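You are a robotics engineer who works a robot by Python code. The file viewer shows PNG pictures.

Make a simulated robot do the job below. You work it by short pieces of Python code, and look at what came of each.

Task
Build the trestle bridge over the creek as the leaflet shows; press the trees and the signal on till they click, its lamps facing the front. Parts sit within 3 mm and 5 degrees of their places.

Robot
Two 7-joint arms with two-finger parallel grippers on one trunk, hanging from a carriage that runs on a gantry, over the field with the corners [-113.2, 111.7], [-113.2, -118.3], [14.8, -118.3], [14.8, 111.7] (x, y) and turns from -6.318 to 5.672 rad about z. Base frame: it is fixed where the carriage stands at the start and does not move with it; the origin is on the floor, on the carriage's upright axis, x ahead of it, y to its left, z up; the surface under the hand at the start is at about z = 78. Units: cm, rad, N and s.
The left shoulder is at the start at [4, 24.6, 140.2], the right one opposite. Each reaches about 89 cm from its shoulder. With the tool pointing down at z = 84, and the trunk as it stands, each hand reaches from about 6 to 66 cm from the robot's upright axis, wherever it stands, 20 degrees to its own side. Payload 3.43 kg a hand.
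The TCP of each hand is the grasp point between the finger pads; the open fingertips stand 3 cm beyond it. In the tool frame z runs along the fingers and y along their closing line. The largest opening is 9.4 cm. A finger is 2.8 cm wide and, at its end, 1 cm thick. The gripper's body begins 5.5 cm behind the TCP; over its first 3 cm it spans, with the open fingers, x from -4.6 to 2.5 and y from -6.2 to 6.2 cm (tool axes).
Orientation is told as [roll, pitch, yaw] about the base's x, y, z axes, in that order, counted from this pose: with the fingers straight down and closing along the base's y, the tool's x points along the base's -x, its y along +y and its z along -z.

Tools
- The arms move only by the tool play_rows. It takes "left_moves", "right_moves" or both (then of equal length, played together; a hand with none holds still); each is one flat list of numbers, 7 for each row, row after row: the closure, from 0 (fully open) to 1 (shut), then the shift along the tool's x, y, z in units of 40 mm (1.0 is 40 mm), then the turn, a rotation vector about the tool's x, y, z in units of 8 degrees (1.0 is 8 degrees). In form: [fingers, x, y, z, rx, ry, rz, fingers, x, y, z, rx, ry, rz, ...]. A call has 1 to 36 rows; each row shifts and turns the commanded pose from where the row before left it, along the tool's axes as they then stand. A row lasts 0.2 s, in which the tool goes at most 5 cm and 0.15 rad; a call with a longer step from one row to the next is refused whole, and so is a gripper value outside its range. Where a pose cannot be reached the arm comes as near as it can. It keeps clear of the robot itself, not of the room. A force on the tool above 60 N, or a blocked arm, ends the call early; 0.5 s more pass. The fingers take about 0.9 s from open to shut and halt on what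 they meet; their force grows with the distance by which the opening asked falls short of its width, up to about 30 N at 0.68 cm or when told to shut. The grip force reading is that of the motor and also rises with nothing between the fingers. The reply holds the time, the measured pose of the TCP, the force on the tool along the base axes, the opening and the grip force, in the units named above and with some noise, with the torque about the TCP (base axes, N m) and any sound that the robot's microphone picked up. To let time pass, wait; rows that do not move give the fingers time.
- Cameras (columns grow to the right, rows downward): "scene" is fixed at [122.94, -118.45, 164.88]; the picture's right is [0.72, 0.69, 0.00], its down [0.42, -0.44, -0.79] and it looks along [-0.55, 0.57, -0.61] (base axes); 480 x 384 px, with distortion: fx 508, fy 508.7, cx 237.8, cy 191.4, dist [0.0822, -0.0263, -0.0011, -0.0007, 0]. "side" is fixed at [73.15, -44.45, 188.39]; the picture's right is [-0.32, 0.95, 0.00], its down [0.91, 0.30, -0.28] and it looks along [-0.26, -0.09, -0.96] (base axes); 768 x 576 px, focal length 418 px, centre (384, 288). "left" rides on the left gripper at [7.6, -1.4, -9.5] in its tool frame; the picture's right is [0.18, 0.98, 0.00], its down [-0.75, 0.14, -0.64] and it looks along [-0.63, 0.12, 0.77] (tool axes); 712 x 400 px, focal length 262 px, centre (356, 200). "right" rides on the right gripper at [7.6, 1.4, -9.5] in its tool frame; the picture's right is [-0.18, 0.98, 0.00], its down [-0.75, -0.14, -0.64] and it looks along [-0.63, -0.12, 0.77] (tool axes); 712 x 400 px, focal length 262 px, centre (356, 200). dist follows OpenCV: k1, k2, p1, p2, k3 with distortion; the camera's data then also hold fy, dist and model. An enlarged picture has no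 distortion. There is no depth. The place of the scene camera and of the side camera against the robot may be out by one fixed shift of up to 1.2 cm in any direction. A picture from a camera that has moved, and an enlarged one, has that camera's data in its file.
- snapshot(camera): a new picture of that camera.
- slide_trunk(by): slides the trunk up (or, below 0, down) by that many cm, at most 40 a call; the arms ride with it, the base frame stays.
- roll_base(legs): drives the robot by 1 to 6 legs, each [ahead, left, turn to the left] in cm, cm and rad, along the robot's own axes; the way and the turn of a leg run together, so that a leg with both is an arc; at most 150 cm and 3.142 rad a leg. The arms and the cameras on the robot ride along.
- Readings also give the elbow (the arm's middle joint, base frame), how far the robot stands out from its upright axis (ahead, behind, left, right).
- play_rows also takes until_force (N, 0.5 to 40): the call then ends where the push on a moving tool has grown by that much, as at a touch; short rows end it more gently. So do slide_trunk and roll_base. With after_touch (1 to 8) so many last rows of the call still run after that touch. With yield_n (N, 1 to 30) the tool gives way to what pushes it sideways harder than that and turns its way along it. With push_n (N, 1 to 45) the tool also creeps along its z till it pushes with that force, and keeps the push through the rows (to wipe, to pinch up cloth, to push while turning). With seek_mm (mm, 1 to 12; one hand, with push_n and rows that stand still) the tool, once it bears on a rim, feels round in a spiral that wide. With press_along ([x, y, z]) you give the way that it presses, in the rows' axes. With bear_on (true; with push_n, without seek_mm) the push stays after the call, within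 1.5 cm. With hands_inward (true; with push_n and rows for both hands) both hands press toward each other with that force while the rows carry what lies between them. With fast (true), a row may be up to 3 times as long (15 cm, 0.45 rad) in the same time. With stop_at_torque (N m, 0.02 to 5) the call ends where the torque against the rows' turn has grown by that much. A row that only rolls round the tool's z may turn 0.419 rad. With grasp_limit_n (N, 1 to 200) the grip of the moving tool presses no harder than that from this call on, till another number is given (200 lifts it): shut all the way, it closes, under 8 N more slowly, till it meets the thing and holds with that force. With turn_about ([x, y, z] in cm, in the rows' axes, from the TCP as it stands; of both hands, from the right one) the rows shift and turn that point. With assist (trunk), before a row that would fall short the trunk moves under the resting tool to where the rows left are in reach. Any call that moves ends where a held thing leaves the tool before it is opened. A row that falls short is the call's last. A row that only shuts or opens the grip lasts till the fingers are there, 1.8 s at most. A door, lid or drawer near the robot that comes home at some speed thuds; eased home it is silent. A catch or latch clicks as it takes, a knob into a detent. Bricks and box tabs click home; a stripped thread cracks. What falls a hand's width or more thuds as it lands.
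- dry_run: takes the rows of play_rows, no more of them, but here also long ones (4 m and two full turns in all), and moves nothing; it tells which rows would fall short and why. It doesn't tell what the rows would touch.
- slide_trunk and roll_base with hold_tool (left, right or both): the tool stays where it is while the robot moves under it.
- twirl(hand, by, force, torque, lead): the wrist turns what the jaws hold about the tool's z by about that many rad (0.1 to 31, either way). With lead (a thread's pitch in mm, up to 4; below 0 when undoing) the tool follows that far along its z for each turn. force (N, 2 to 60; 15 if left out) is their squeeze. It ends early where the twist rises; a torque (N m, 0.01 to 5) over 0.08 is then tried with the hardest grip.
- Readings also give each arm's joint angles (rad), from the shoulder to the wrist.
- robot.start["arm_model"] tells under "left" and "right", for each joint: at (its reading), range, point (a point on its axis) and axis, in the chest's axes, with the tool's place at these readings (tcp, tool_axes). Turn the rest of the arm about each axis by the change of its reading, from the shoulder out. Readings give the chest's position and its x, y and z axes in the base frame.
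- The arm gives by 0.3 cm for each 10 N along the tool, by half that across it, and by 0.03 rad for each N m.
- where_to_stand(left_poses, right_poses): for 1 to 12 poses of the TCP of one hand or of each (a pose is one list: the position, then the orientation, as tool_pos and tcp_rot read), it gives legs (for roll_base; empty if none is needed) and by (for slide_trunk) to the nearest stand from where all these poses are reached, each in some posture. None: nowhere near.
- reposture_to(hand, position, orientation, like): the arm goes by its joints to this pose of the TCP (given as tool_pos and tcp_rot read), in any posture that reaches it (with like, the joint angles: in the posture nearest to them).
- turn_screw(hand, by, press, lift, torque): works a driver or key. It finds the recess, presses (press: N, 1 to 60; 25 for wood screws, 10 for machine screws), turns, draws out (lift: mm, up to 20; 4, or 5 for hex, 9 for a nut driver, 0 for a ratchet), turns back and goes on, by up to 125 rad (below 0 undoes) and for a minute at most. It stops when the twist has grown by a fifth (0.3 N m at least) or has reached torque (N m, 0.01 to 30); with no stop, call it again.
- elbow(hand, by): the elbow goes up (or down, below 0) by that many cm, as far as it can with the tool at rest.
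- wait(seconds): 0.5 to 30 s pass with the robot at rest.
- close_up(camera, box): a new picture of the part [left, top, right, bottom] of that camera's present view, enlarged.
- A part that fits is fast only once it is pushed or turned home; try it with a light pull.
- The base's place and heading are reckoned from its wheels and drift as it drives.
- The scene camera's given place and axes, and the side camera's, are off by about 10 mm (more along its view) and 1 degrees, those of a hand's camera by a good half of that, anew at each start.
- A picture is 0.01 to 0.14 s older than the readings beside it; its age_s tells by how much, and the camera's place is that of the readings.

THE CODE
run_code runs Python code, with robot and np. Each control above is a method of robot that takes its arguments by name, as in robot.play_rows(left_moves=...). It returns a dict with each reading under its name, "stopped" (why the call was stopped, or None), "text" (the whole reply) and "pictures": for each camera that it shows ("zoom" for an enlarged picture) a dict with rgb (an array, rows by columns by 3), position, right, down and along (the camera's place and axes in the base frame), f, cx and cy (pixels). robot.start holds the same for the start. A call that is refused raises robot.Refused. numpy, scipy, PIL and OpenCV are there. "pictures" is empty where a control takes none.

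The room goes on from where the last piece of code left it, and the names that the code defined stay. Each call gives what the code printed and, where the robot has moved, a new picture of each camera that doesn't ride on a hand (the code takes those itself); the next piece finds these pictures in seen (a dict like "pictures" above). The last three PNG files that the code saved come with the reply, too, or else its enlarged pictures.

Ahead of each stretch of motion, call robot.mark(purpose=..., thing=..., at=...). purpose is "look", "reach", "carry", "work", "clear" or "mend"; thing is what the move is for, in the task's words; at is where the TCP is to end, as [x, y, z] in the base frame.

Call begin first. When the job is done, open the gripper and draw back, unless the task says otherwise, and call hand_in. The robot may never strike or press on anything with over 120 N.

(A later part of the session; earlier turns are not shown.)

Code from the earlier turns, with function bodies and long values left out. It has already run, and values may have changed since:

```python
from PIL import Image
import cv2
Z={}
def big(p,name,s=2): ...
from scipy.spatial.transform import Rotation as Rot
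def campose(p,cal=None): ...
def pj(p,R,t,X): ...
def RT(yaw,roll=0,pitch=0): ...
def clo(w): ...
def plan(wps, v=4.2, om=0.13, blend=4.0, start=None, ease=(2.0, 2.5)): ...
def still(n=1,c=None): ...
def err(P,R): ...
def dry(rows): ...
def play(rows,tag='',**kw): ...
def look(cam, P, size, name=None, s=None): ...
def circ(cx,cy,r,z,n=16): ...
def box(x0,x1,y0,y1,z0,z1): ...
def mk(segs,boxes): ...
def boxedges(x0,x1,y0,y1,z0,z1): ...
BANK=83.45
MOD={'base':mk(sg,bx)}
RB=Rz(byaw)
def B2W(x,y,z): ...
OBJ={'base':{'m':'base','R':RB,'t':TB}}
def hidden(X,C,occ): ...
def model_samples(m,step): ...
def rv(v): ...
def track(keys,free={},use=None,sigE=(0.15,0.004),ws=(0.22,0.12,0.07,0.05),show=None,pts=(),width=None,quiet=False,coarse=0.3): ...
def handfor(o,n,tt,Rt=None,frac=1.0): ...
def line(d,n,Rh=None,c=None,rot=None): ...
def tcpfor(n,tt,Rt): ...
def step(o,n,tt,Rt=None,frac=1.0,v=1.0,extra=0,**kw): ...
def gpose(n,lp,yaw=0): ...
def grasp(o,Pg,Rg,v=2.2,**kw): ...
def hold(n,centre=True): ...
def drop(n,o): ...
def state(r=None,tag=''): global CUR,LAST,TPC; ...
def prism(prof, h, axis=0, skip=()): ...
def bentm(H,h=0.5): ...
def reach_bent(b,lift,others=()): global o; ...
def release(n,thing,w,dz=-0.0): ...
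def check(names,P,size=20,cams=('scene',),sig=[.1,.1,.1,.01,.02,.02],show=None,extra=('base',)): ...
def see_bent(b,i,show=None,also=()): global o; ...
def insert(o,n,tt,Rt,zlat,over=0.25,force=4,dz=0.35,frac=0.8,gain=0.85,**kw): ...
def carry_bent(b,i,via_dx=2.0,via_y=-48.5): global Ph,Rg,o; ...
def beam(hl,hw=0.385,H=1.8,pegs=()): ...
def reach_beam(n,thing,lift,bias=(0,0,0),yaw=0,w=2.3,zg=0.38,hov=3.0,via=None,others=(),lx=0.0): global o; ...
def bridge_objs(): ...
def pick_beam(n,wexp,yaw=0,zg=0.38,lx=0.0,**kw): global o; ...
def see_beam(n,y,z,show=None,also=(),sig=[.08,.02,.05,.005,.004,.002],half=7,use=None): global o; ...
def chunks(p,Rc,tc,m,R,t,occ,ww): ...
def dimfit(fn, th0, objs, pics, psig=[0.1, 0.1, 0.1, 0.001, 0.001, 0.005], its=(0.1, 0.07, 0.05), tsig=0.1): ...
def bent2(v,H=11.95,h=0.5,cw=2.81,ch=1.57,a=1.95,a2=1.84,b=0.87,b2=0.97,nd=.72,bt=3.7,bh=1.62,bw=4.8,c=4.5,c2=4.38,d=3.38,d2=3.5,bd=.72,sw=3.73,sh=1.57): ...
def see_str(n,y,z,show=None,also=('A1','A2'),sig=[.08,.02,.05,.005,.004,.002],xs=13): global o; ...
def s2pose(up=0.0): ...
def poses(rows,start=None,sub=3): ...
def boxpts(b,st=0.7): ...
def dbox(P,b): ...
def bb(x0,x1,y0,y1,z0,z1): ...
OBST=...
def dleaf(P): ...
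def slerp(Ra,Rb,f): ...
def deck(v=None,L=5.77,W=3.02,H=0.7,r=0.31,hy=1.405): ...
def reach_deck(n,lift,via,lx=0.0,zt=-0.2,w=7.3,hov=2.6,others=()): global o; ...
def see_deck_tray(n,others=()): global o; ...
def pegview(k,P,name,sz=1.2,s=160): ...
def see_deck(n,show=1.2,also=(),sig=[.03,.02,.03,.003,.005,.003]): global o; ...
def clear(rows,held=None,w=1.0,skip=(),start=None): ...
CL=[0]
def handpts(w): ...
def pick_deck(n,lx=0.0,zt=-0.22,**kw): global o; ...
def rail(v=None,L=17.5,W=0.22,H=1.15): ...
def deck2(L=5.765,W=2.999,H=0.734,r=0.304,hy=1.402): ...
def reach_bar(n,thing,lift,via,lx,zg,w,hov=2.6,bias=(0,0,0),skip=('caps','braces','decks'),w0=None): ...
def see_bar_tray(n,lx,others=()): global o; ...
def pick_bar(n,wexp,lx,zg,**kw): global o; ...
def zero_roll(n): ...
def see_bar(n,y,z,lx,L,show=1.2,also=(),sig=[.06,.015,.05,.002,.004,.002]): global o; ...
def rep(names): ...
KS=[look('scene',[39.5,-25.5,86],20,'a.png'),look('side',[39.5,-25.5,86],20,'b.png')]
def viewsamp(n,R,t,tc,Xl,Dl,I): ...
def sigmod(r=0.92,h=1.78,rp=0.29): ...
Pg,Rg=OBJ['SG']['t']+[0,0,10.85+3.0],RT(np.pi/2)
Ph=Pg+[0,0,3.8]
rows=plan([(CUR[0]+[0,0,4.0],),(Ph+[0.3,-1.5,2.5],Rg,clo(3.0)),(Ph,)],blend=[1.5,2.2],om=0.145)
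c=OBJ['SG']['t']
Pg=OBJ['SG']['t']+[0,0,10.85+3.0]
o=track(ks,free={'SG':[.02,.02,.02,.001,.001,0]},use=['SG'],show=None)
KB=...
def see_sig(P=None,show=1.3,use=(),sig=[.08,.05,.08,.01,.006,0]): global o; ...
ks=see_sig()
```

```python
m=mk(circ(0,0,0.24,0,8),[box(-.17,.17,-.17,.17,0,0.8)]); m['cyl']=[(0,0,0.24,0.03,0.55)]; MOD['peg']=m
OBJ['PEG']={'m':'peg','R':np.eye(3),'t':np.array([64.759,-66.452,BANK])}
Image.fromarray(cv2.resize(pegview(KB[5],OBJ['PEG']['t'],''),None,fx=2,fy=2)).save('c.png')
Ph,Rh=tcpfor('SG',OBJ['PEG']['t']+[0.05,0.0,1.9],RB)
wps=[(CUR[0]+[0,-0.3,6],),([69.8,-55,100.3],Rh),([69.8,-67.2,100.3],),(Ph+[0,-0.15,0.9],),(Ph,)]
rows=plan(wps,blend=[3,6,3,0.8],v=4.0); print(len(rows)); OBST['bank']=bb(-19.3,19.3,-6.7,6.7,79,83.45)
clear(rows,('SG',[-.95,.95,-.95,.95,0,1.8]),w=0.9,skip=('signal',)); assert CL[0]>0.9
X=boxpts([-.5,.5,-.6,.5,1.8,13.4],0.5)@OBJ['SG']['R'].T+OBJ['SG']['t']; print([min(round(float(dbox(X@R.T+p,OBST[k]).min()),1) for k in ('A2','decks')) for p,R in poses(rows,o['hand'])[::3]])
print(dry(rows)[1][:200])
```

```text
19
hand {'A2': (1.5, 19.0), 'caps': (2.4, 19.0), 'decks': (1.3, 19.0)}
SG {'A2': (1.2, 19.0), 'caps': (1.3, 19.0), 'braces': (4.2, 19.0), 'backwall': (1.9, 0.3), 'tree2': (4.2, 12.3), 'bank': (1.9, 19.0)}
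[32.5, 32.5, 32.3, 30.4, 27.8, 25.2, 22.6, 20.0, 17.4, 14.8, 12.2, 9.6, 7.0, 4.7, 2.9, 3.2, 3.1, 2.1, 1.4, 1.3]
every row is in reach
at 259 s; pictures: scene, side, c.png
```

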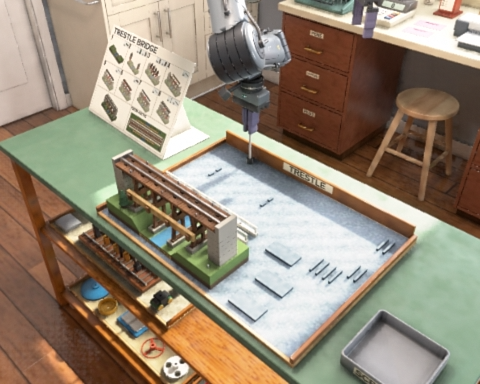

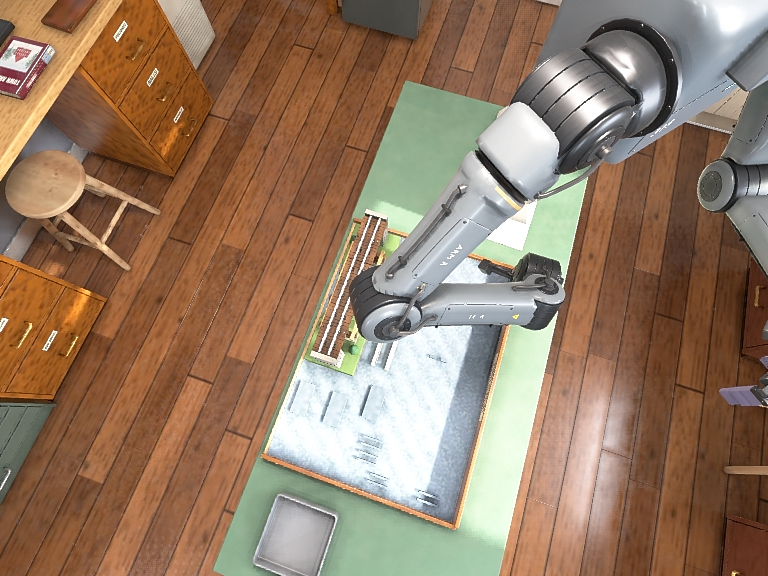

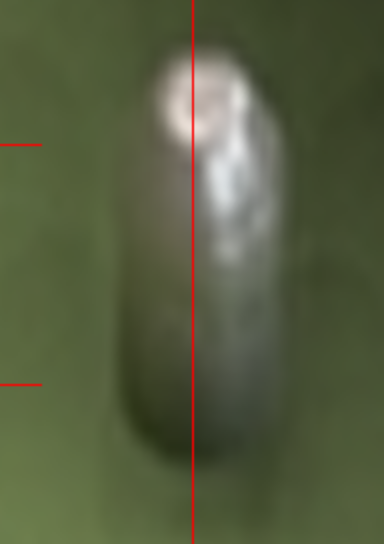

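```python
rows=plan(wps,blend=[3,6,3,0.8],v=3.7,ease=(2,3.5))
robot.mark(purpose='carry',thing='signal',at=(Ph-[0,0,1.9]).round(1).tolist())
play(rows); err(Ph,Rh); print(LAST['right_joint angles'])
OBJ['PEG']['t']=OBJ['PEG']['t']+[0.017,0.018,0]
def see_sig(show=1.4,sig=[.05,.05,.05,.008,.003,0],pegfree=False):
    global o
    c=OBJ['PEG']['t']
    ks=[look('right',c+[0,1.0,4],20),look('scene',c+[-1,0,5],20)]
    fr={'SG':sig}
    if pegfree: fr['PEG']=[.03,.03,0,0,0,0]
    o=track(ks,free=fr,use=['SG','PEG','base','A2','B4','G1','D1'],show=show,coarse=0.2)
    print('  off peg',np.round(o['SG'][0]-OBJ['PEG']['t'],2)); return ks
ks=see_sig(pegfree=True)
```

```text
pos [ 65.07 -66.5   99.47] rpy [-0.007  0.     1.57 ] F [-1.0, 1.4, 0.9] M [0.01, 0.0, 0.02] w 0.89 g 30.3 t 263.8
  err pos [0.256 0.006 0.354] rot mrad [ -1.1 -10.   -1.5]
[-0.232, 1.826, -1.602, 1.679, 0.269, 0.136, 0.923]
 fit: p301/SG:60,0.19mm p301/base:29,0.10mm p301/A2:31,0.11mm p301/B4:54,0.11mm p301/G1:33,0.22mm p301/D1:25,0.15mm p302/SG:61,0.15mm p302/PEG:5,0.18mm p302/base:70,0.06mm p302/A2:83,0.12mm p302/B4:53,0.15mm p302/G1:69,0.13mm p302/D1:23,0.11mm
 hand err [-0.09 -0.14 -0.11 -0.67  0.55  0.09] sd [0.02 0.03 0.03 1.73 1.47 1.48]
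 SG: moved [ 0.01 -0.02 -0.09 -4.   -1.91  0.  ] sd [0.01 0.02 0.03 3.22 1.73 0.  ] | in base frame [17.44 -4.94 85.5 ] rpy mrad [ -5.8 -11.4  -1.4]
 PEG: moved [ 0. -0.  0.  0.  0.  0.] sd [0.03 0.03 0.   0.   0.   0.  ] | in base frame [17.1  -4.74 83.45] rpy mrad [ 0.   0.  -1.4]
  off peg [ 0.33 -0.19  2.05]
at 264 s; pictures: scene, side, a.png, b.png
```

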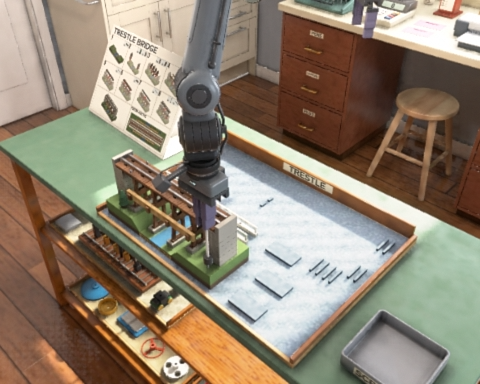

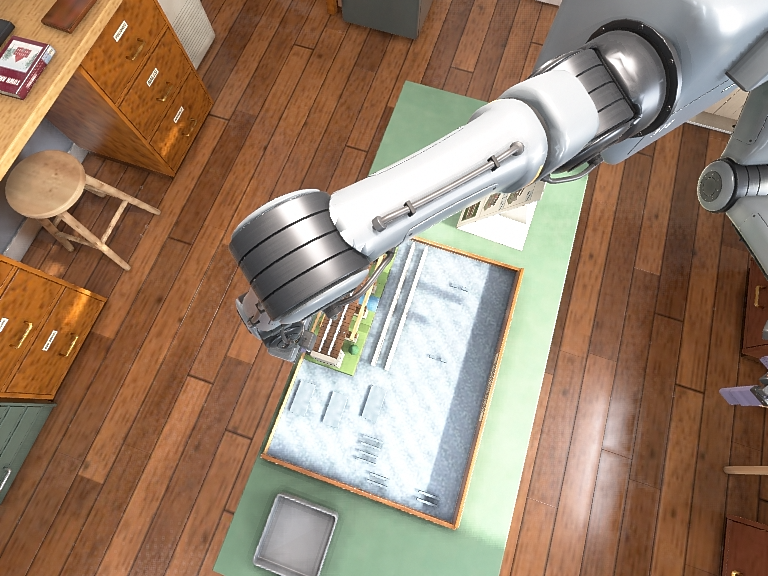

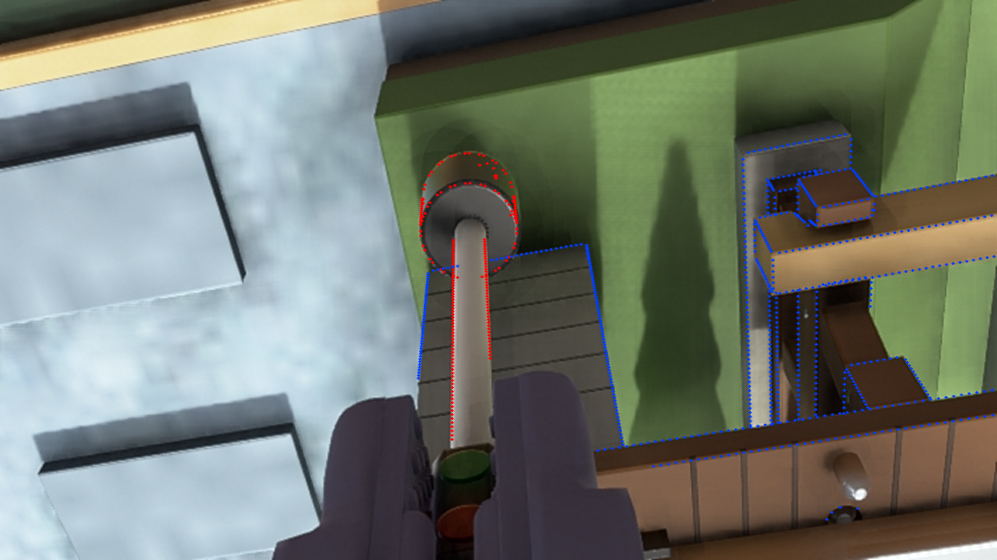

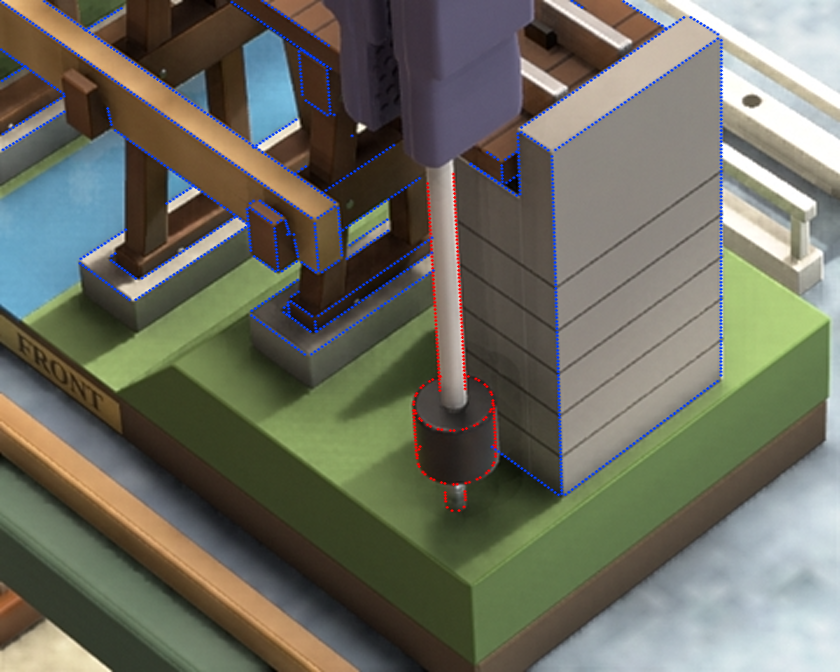

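```python
r=step(o,'SG',OBJ['PEG']['t']+[0.02,-0.01,1.12],RB,frac=0.75,v=0.55,until_force=2.5)
ks=see_sig()
```

```text
pos [ 64.73 -66.28  98.48] rpy [0.006 0.001 1.571] F [0.2, -0.1, 0.8] M [-0.01, -0.01, -0.02] w 0.89 g 29.8 t 264.9
  asked [-0.196  0.121 -0.934] [4.3 8.5 1.1] reported [-0.347  0.227 -0.992] [-0.4 12.9  0.6] q [-0.23, 1.799, -1.59, 1.662, 0.248, 0.14, 0.922]
 fit: p303/SG:57,0.15mm p303/base:31,0.06mm p303/A2:29,0.10mm p303/B4:56,0.08mm p303/G1:32,0.20mm p303/D1:22,0.12mm p304/SG:59,0.14mm p304/PEG:4,0.25mm p304/base:70,0.06mm p304/A2:80,0.14mm p304/B4:50,0.16mm p304/G1:69,0.14mm p304/D1:18,0.12mm
 hand err [-0.01 -0.18 -0.1  -0.12 -0.24 -0.46] sd [0.02 0.03 0.03 1.81 1.49 1.53]
 SG: moved [-0.01  0.01 -0.04  0.63  0.56  0.  ] sd [0.01 0.02 0.03 3.27 1.8  0.  ] | in base frame [17.   -4.73 84.49] rpy mrad [-5.   1.3 -1.4]
  off peg [-0.11  0.01  1.04]
at 265 s; pictures: scene, side, a.png, b.png
```

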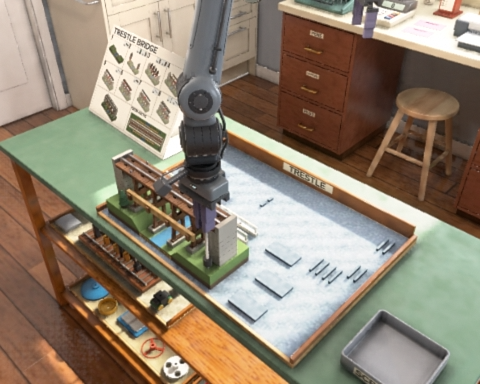

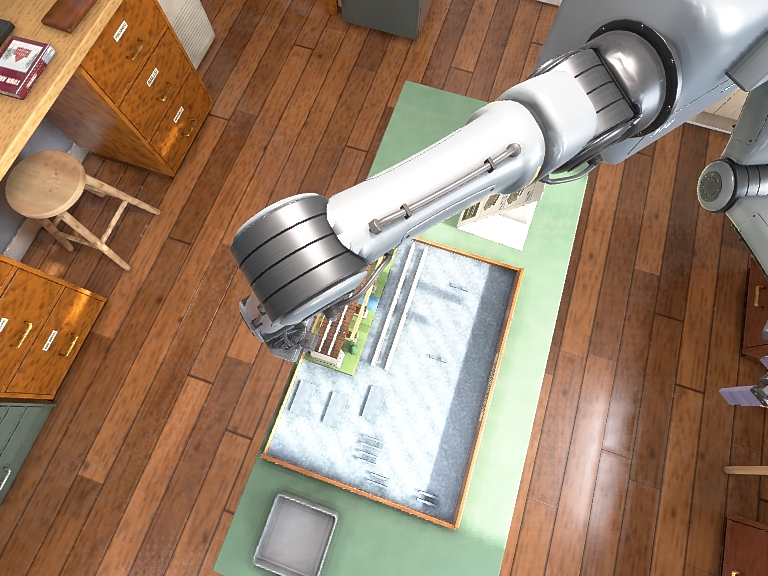

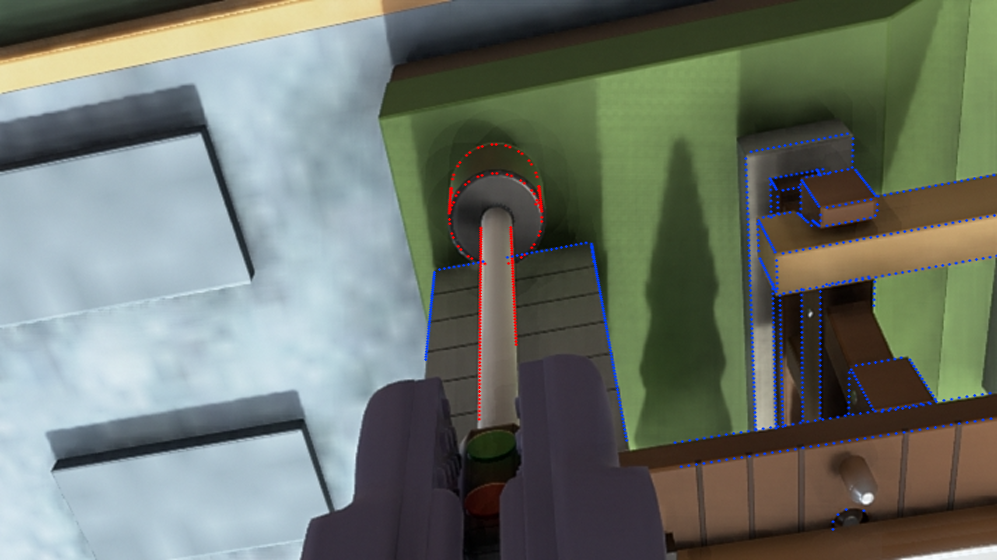

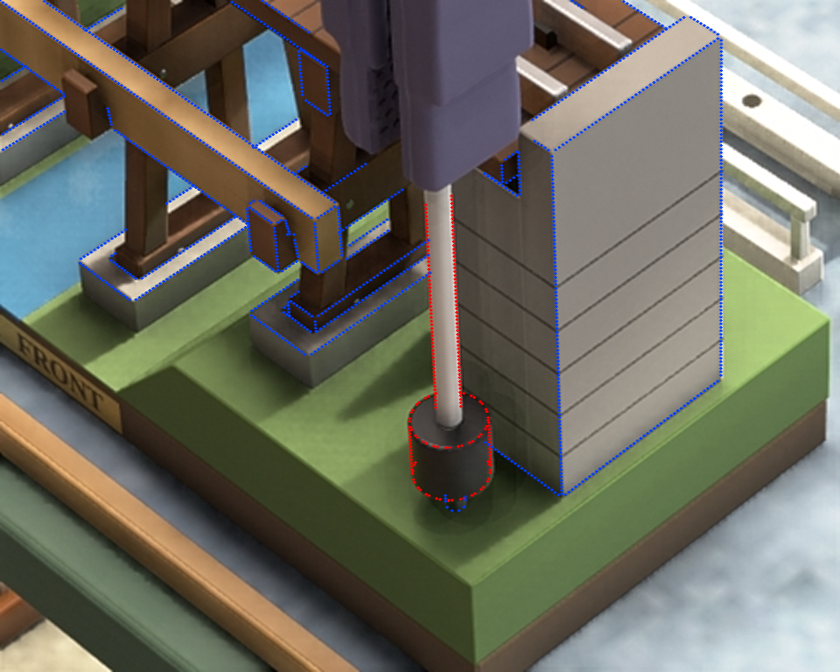

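```python
r=insert(o,'SG',OBJ['PEG']['t'],RB,84.42,over=0.15,force=4,gain=0.85,frac=0.3,dz=0.2)
ks=see_sig()
```

```text
aim [17.09 -4.74]
insert pos [ 64.83 -66.36  97.57] rpy [ 0.01  -0.003  1.573] F [1.2, -0.6, 0.8] M [0.0, -0.05, 0.0] w 0.89 g 30.0 t 266.9 | stopped in row 7 (right hand): the force on the tool changed by as much as was asked; the commanded pose now l
 fit: p305/SG:58,0.16mm p305/base:33,0.07mm p305/A2:27,0.09mm p305/B4:60,0.12mm p305/G1:32,0.21mm p305/D1:23,0.11mm p306/SG:59,0.16mm p306/base:70,0.07mm p306/A2:79,0.14mm p306/B4:46,0.15mm p306/G1:69,0.13mm p306/D1:12,0.20mm
 hand err [-0.04 -0.16 -0.09  0.4  -0.39 -2.29] sd [0.02 0.03 0.03 1.8  1.44 1.5 ]
 SG: moved [ 0.01 -0.   -0.02 -0.5   0.37 -0.  ] sd [0.01 0.02 0.03 3.26 1.77 0.  ] | in base frame [17.04 -4.73 83.57] rpy mrad [-0.9  5.4 -1.1]
  off peg [-0.06  0.02  0.12]
at 267 s; pictures: scene, side, a.png, b.png
```

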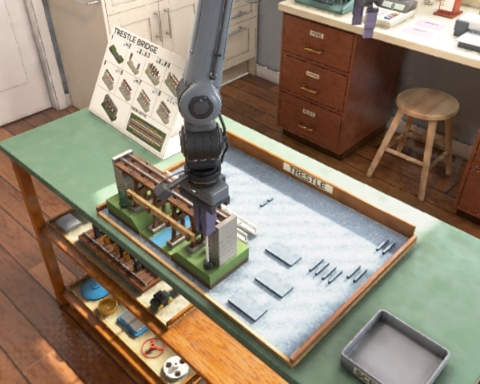

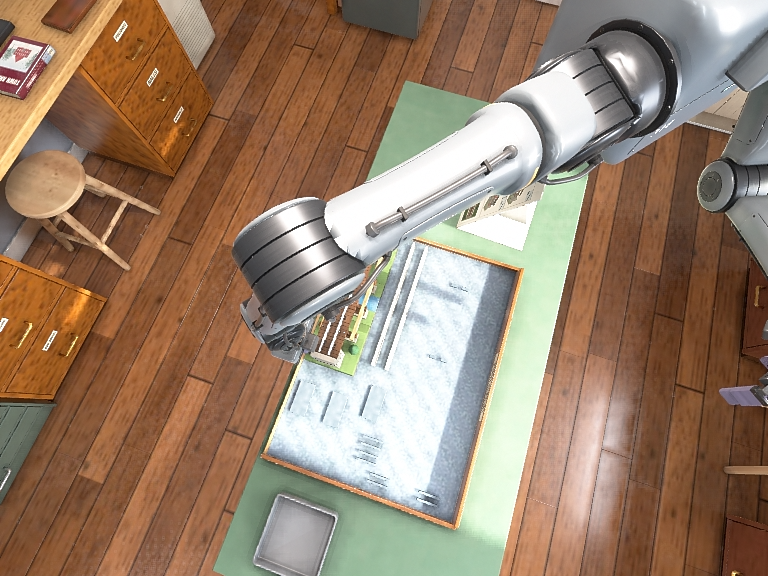

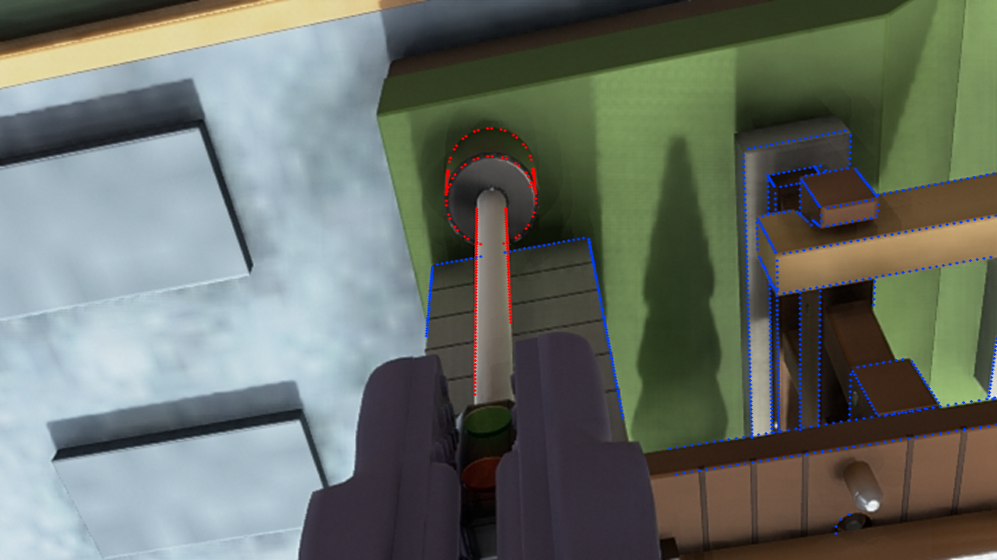

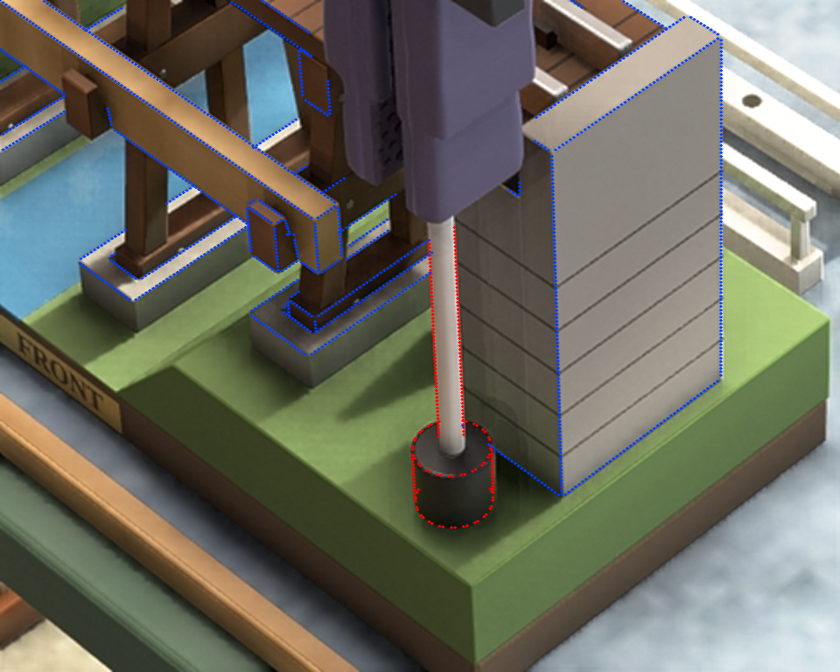

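```python
robot.mark(purpose='work',thing='signal',at=(CUR[0]-[0,0,0.15]).round(1).tolist())
r=play(line([0,0,-0.9],7),'press',until_force=16); print([l for l in r['text'].split('\n') if 'heard' in l or 'sound' in l])
ks=see_sig()
```

```text
press pos [ 64.68 -66.47  97.55] rpy [ 0.005 -0.     1.572] F [-0.5, -0.4, 0.1] M [-0.08, -0.17, -0.02] w 0.89 g 30.8 t 268.7 | heard: snap / stopped in row 6 (right hand): the force on the tool changed by as much as was asked; the commanded pose now l
['heard: snap']
 fit: p307/SG:59,0.13mm p307/base:32,0.07mm p307/A2:28,0.09mm p307/B4:58,0.09mm p307/G1:30,0.20mm p307/D1:23,0.11mm p308/SG:60,0.18mm p308/base:70,0.07mm p308/A2:79,0.13mm p308/B4:45,0.16mm p308/G1:69,0.13mm p308/D1:12,0.17mm
 hand err [ 0.08 -0.02 -0.18  0.87 -0.74 -1.75] sd [0.02 0.03 0.03 1.84 1.53 1.51]
 SG: moved [ 0.02 -0.01 -0.01 -1.15 -1.19  0.  ] sd [0.01 0.02 0.03 3.23 1.74 0.  ] | in base frame [17.08 -4.75 83.45] rpy mrad [-4.9 -0.5 -2. ]
  off peg [-0.03 -0.01 -0.  ]
at 269 s; pictures: scene, side, a.png, b.png
```

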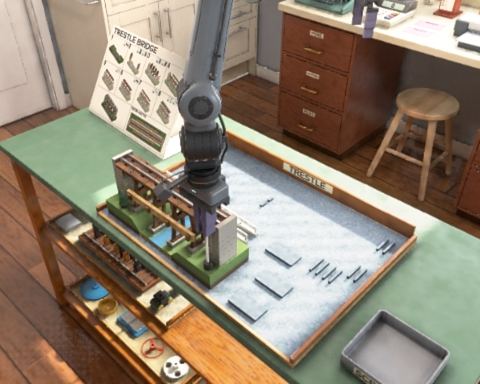

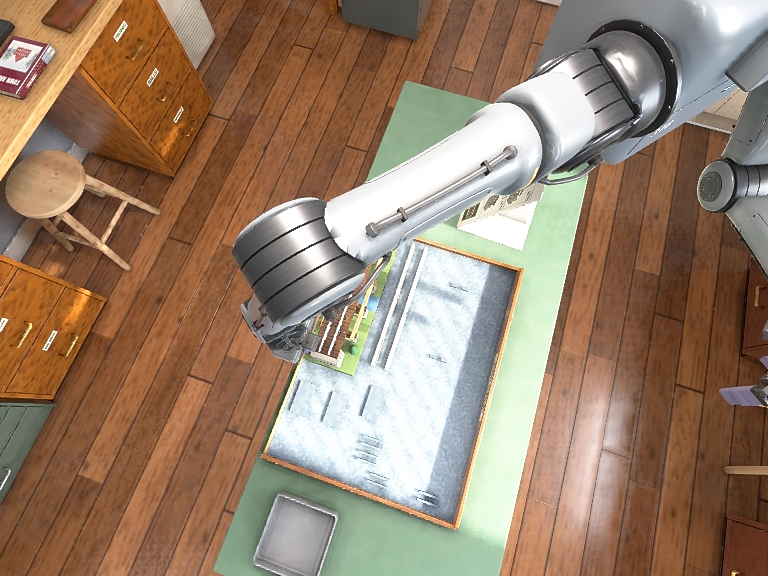

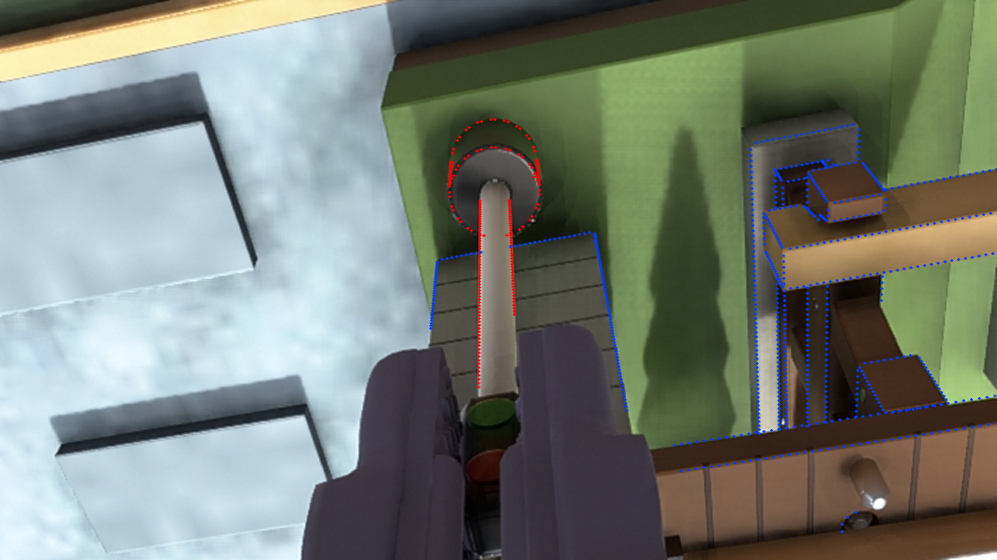

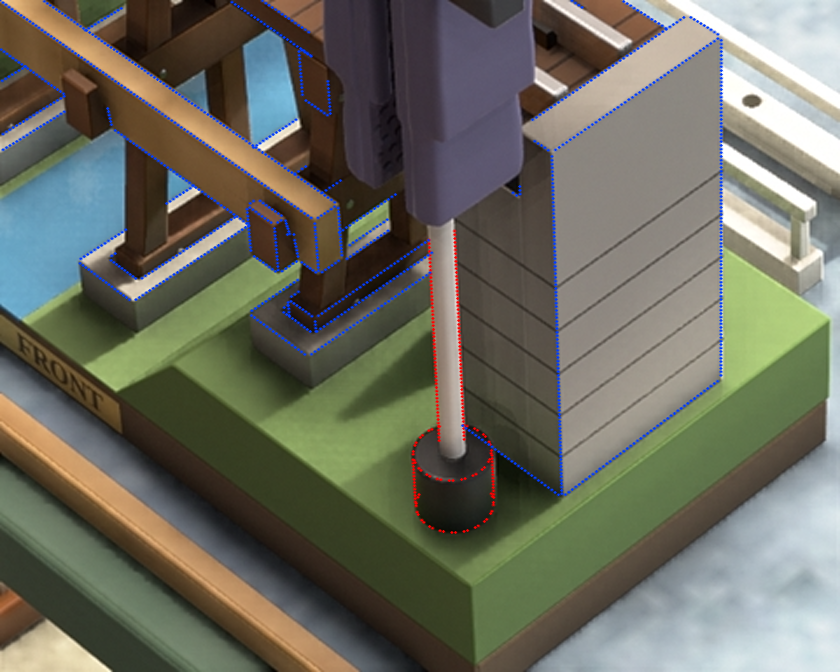

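```python
rows=line([0,0,0.2],4)+line([0,0,-0.1],1)+still(1)
r=play(rows,'pull',until_force=1.5,after_touch=2); print(r['text'][:900])
ks=see_sig(show=None)
```

```text
pull pos [ 64.79 -66.33  97.48] rpy [ 0.006 -0.004  1.575] F [-2.5, 2.2, 4.4] M [-0.19, -0.19, -0.03] w 0.89 g 30.1 t 270.2 | a touch in row 2; it went on from row 5
clock: 270.2
left_tool_pos: [46.63, 15.34, 112.19]
left_tcp_rot: [0.0, -0.001, 0.893]
left_contact_force: [-0.7, 0.7, 0.3]
left_moment: [-0.01, -0.03, -0.02]
left_grip_width: 9.42
left_grasp_force: 0.0
left_joint angles: [0.456, -0.197, -0.511, 1.508, 0.147, -2.002, 0.408]
left_elbow: [14.57, 3.28, 119.16]
right_tool_pos: [64.9, -66.41, 97.55]
right_tcp_rot: [0.007, -0.004, 1.576]
right_contact_force: [-2.5, 2.2, 4.4]
right_moment: [-0.19, -0.19, -0.03]
right_grip_width: 0.89
right_grasp_force: 30.1
right_joint angles: [-0.229, 1.77, -1.587, 1.63, 0.244, 0.145, 0.92]
right_elbow: [62.73, -56.33, 151.01]
right joints allow a turn about the tool's z of: [2.094, -4.014]
a touch in row 2; it went on from row 5
trunk travel left (down, up): [-70.8, 7.3]
robot x, y, heading: [14.43, -23.36, 0.891]
stands out: [55.4, 11.4, 31.4, 72.3]
chest position: [14.46, -23.35, 147.52]
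chest axes: [[0.6272
 fit: p309/SG:60,0.15mm p309/base:34,0.06mm p309/A2:27,0.10mm p309/B4:60,0.10mm p309/G1:32,0.20mm p309/D1:23,0.10mm p310/SG:59,0.17mm p310/base:70,0.08mm p310/A2:79,0.12mm p310/B4:46,0.15mm p310/G1:69,0.17mm p310/D1:12,0.17mm
 hand err [-0.02 -0.18 -0.11 -0.4   0.54 -1.56] sd [0.02 0.03 0.03 1.79 1.42 1.48]
 SG: moved [ 0.01 -0.01 -0.01 -0.71 -0.97 -0.  ] sd [0.01 0.02 0.03 3.27 1.75 0.  ] | in base frame [17.08 -4.74 83.44] rpy mrad [-2.8  0.5  2. ]
  off peg [-0.03 -0.   -0.01]
at 270 s; pictures: scene, side, 1357_zoom.png, 1359_zoom.png
```

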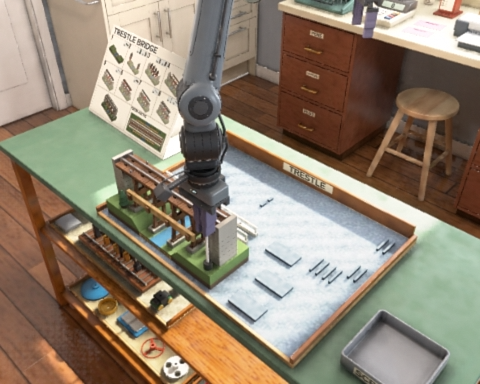

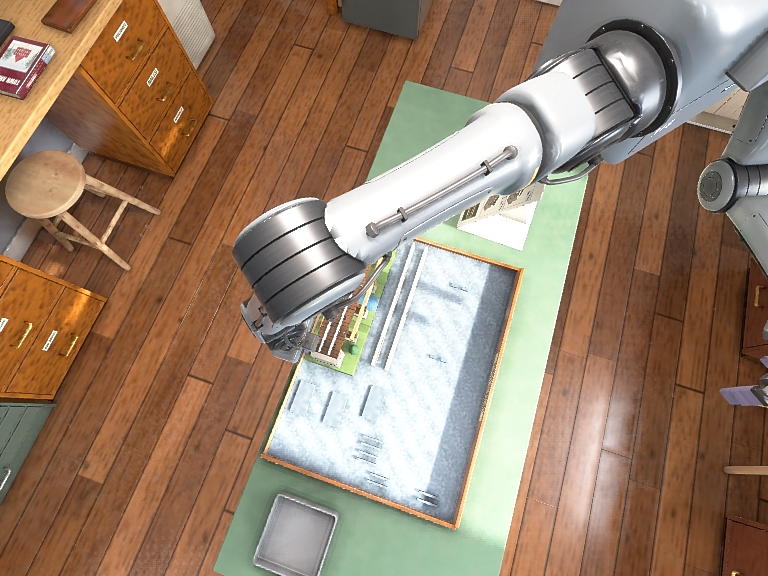

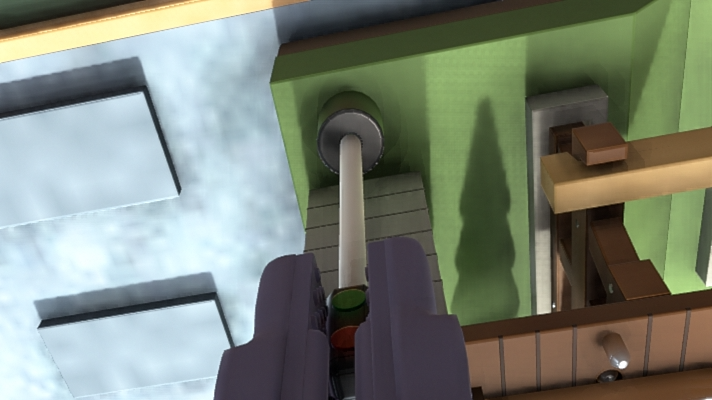

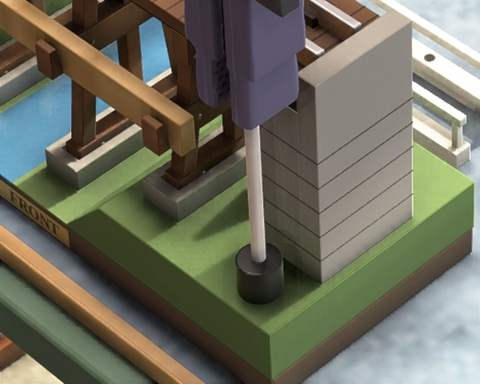

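```python
KH=[look('side',[56,-50,81],24,'a.png'),look('side',[35,-50,81],24,'b.png')]; print(KH)
big(Z['p150'],'c.png',2)
```

```text
['p311', 'p312']
at 270 s; pictures: a.png, b.png, c.png
```

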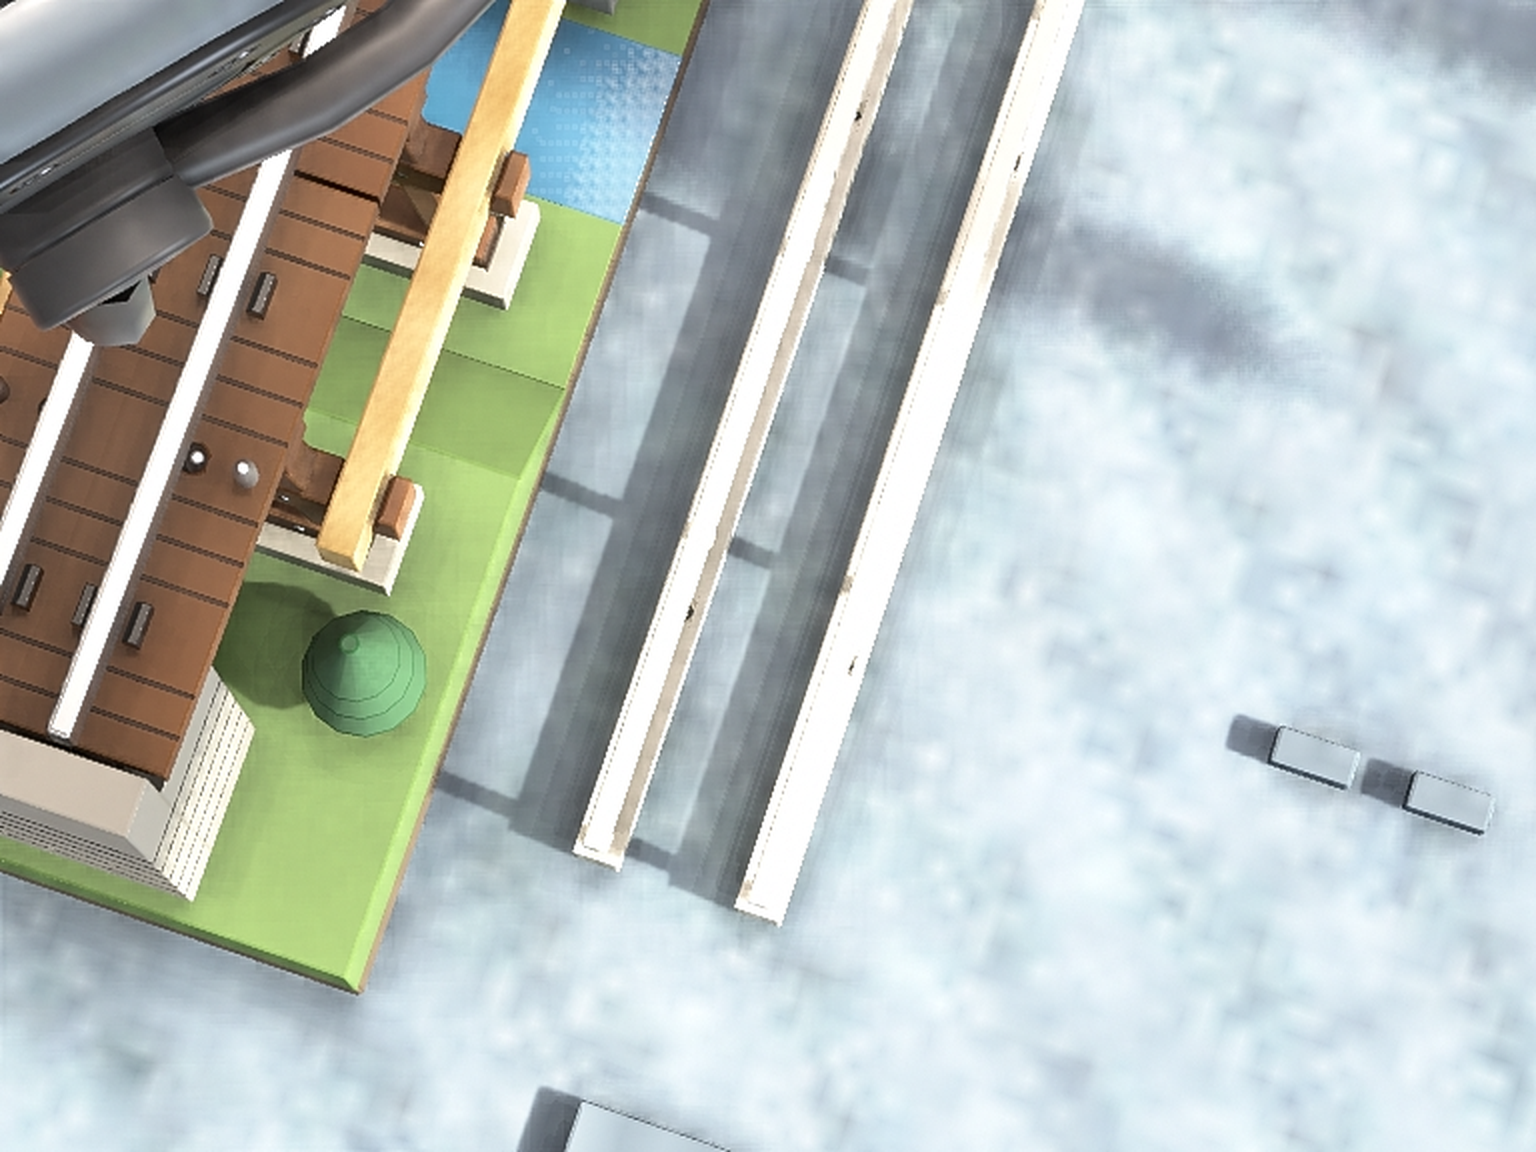

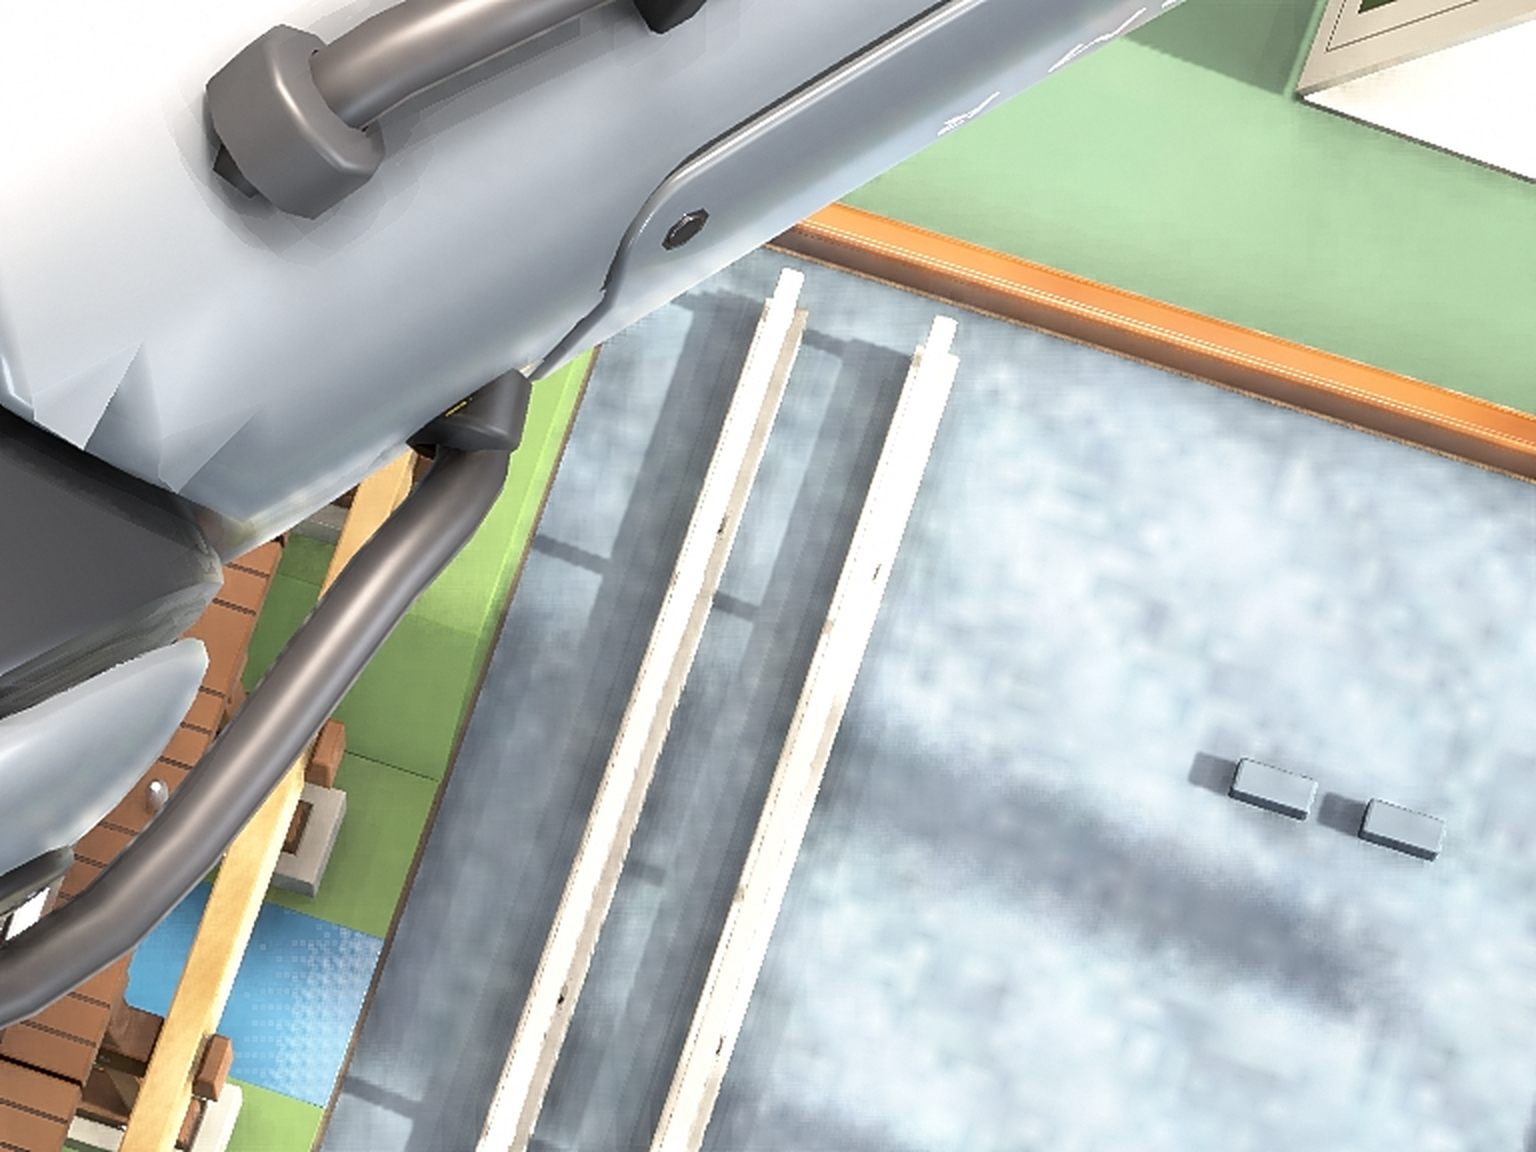

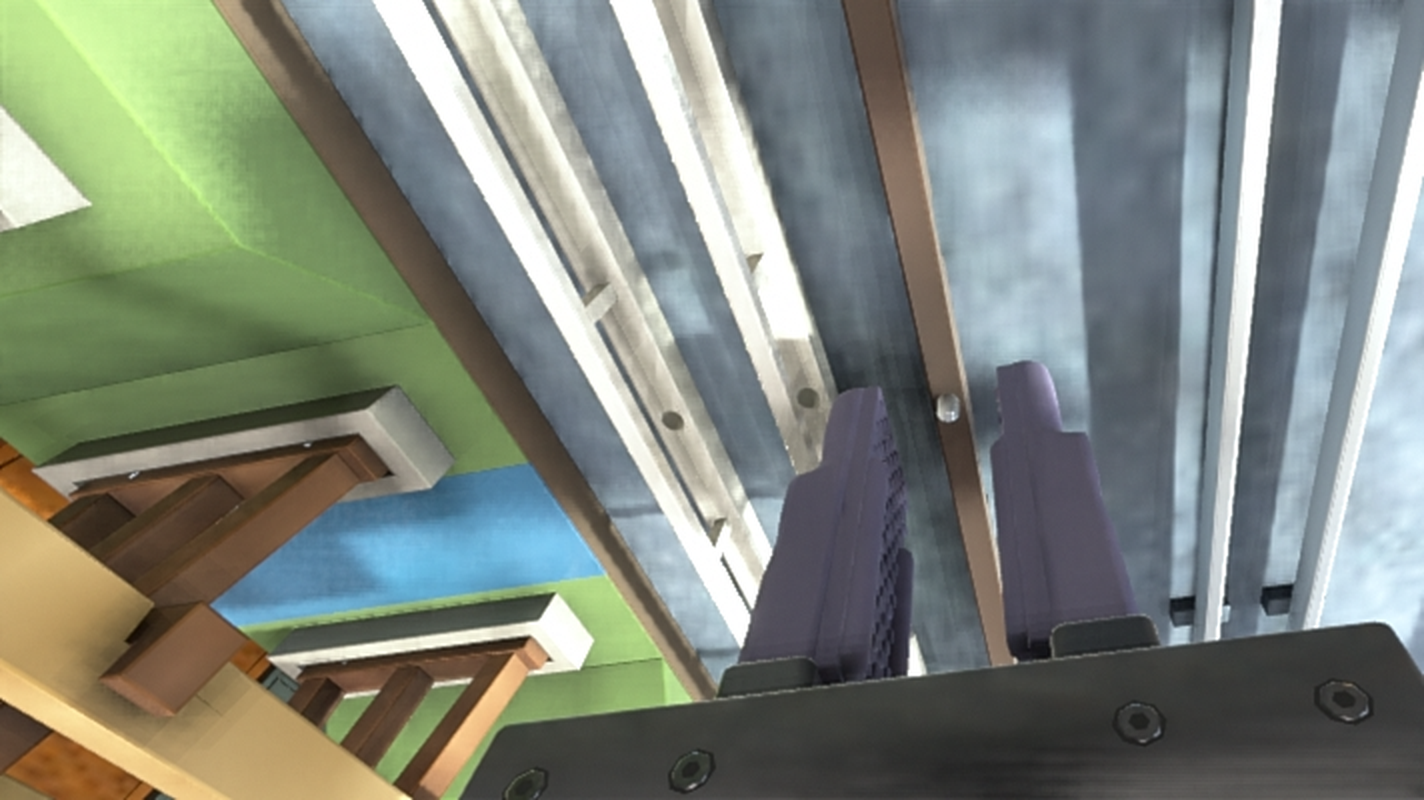

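```python
def hrail(v=None,L=17.28,W=0.515,H1=0.9,w2=0.27,h2=2.45,h3=2.95,L2=17.28,hx=11.67,r=0.3,px=17.0,pw=0.2):
    s=boxedges(-L,L,-W,W,0,H1)+boxedges(-L2,L2,-w2,w2,h2,h3); bs=[box(-L,L,-W,W,0,H1),box(-L2,L2,-w2,w2,h2,h3)]
    for x in (-hx,0,hx): s+=circ(x,0,r,H1,10)
    for f in (-1,-0.6,-0.2,0.2,0.6,1):
        x=f*px; s+=[((x+a*pw,b*pw,H1+0.1),(x+a*pw,b*pw,h2-0.05)) for a in (-1,1) for b in (-1,1)]; bs.append(box(x-pw,x+pw,-pw,pw,H1,h2))
    return mk(s,bs)
HP={'H1':np.array([45.48,-51.55,79.08]),'H2':np.array([45.48,-47.96,79.08])}
for n,p in HP.items(): OBJ[n]={'m':'hr','R':np.eye(3),'t':p.copy()}
MOD['hr']=hrail()
def overlay(k,names,name,s=2):
    p=Z[k]; im=cv2.resize(np.asarray(p['rgb']).astype(np.uint8),None,fx=s,fy=s,interpolation=cv2.INTER_CUBIC); Rc,tc=campose(p)
    occ=[(OBJ[n]['R'],OBJ[n]['t'],MOD[OBJ[n]['m']]['boxes'],0.02) for n in names]
    for n in names:
        X=model_samples(MOD[OBJ[n]['m']],0.12)[0]@OBJ[n]['R'].T+OBJ[n]['t']; X=X[(X-tc)@Rc[:,2]>2]; X=X[~hidden(X,tc,occ)]
        for u,v in pj(p,Rc,tc,X)*s:
            if 0<=u<im.shape[1] and 0<=v<im.shape[0]: cv2.circle(im,(int(u*16-8),int(v*16-8)),13,(255,0,0),-1,cv2.LINE_AA,4)
    Image.fromarray(im).save(name)
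overlay('p216',['H1','H2'],'a.png',2.6); overlay('p147',['H2'],'b.png',2.6); overlay('p311',['H1','H2'],'c.png',1.6)
```

```text
at 270 s; pictures: a.png, b.png, c.png
```

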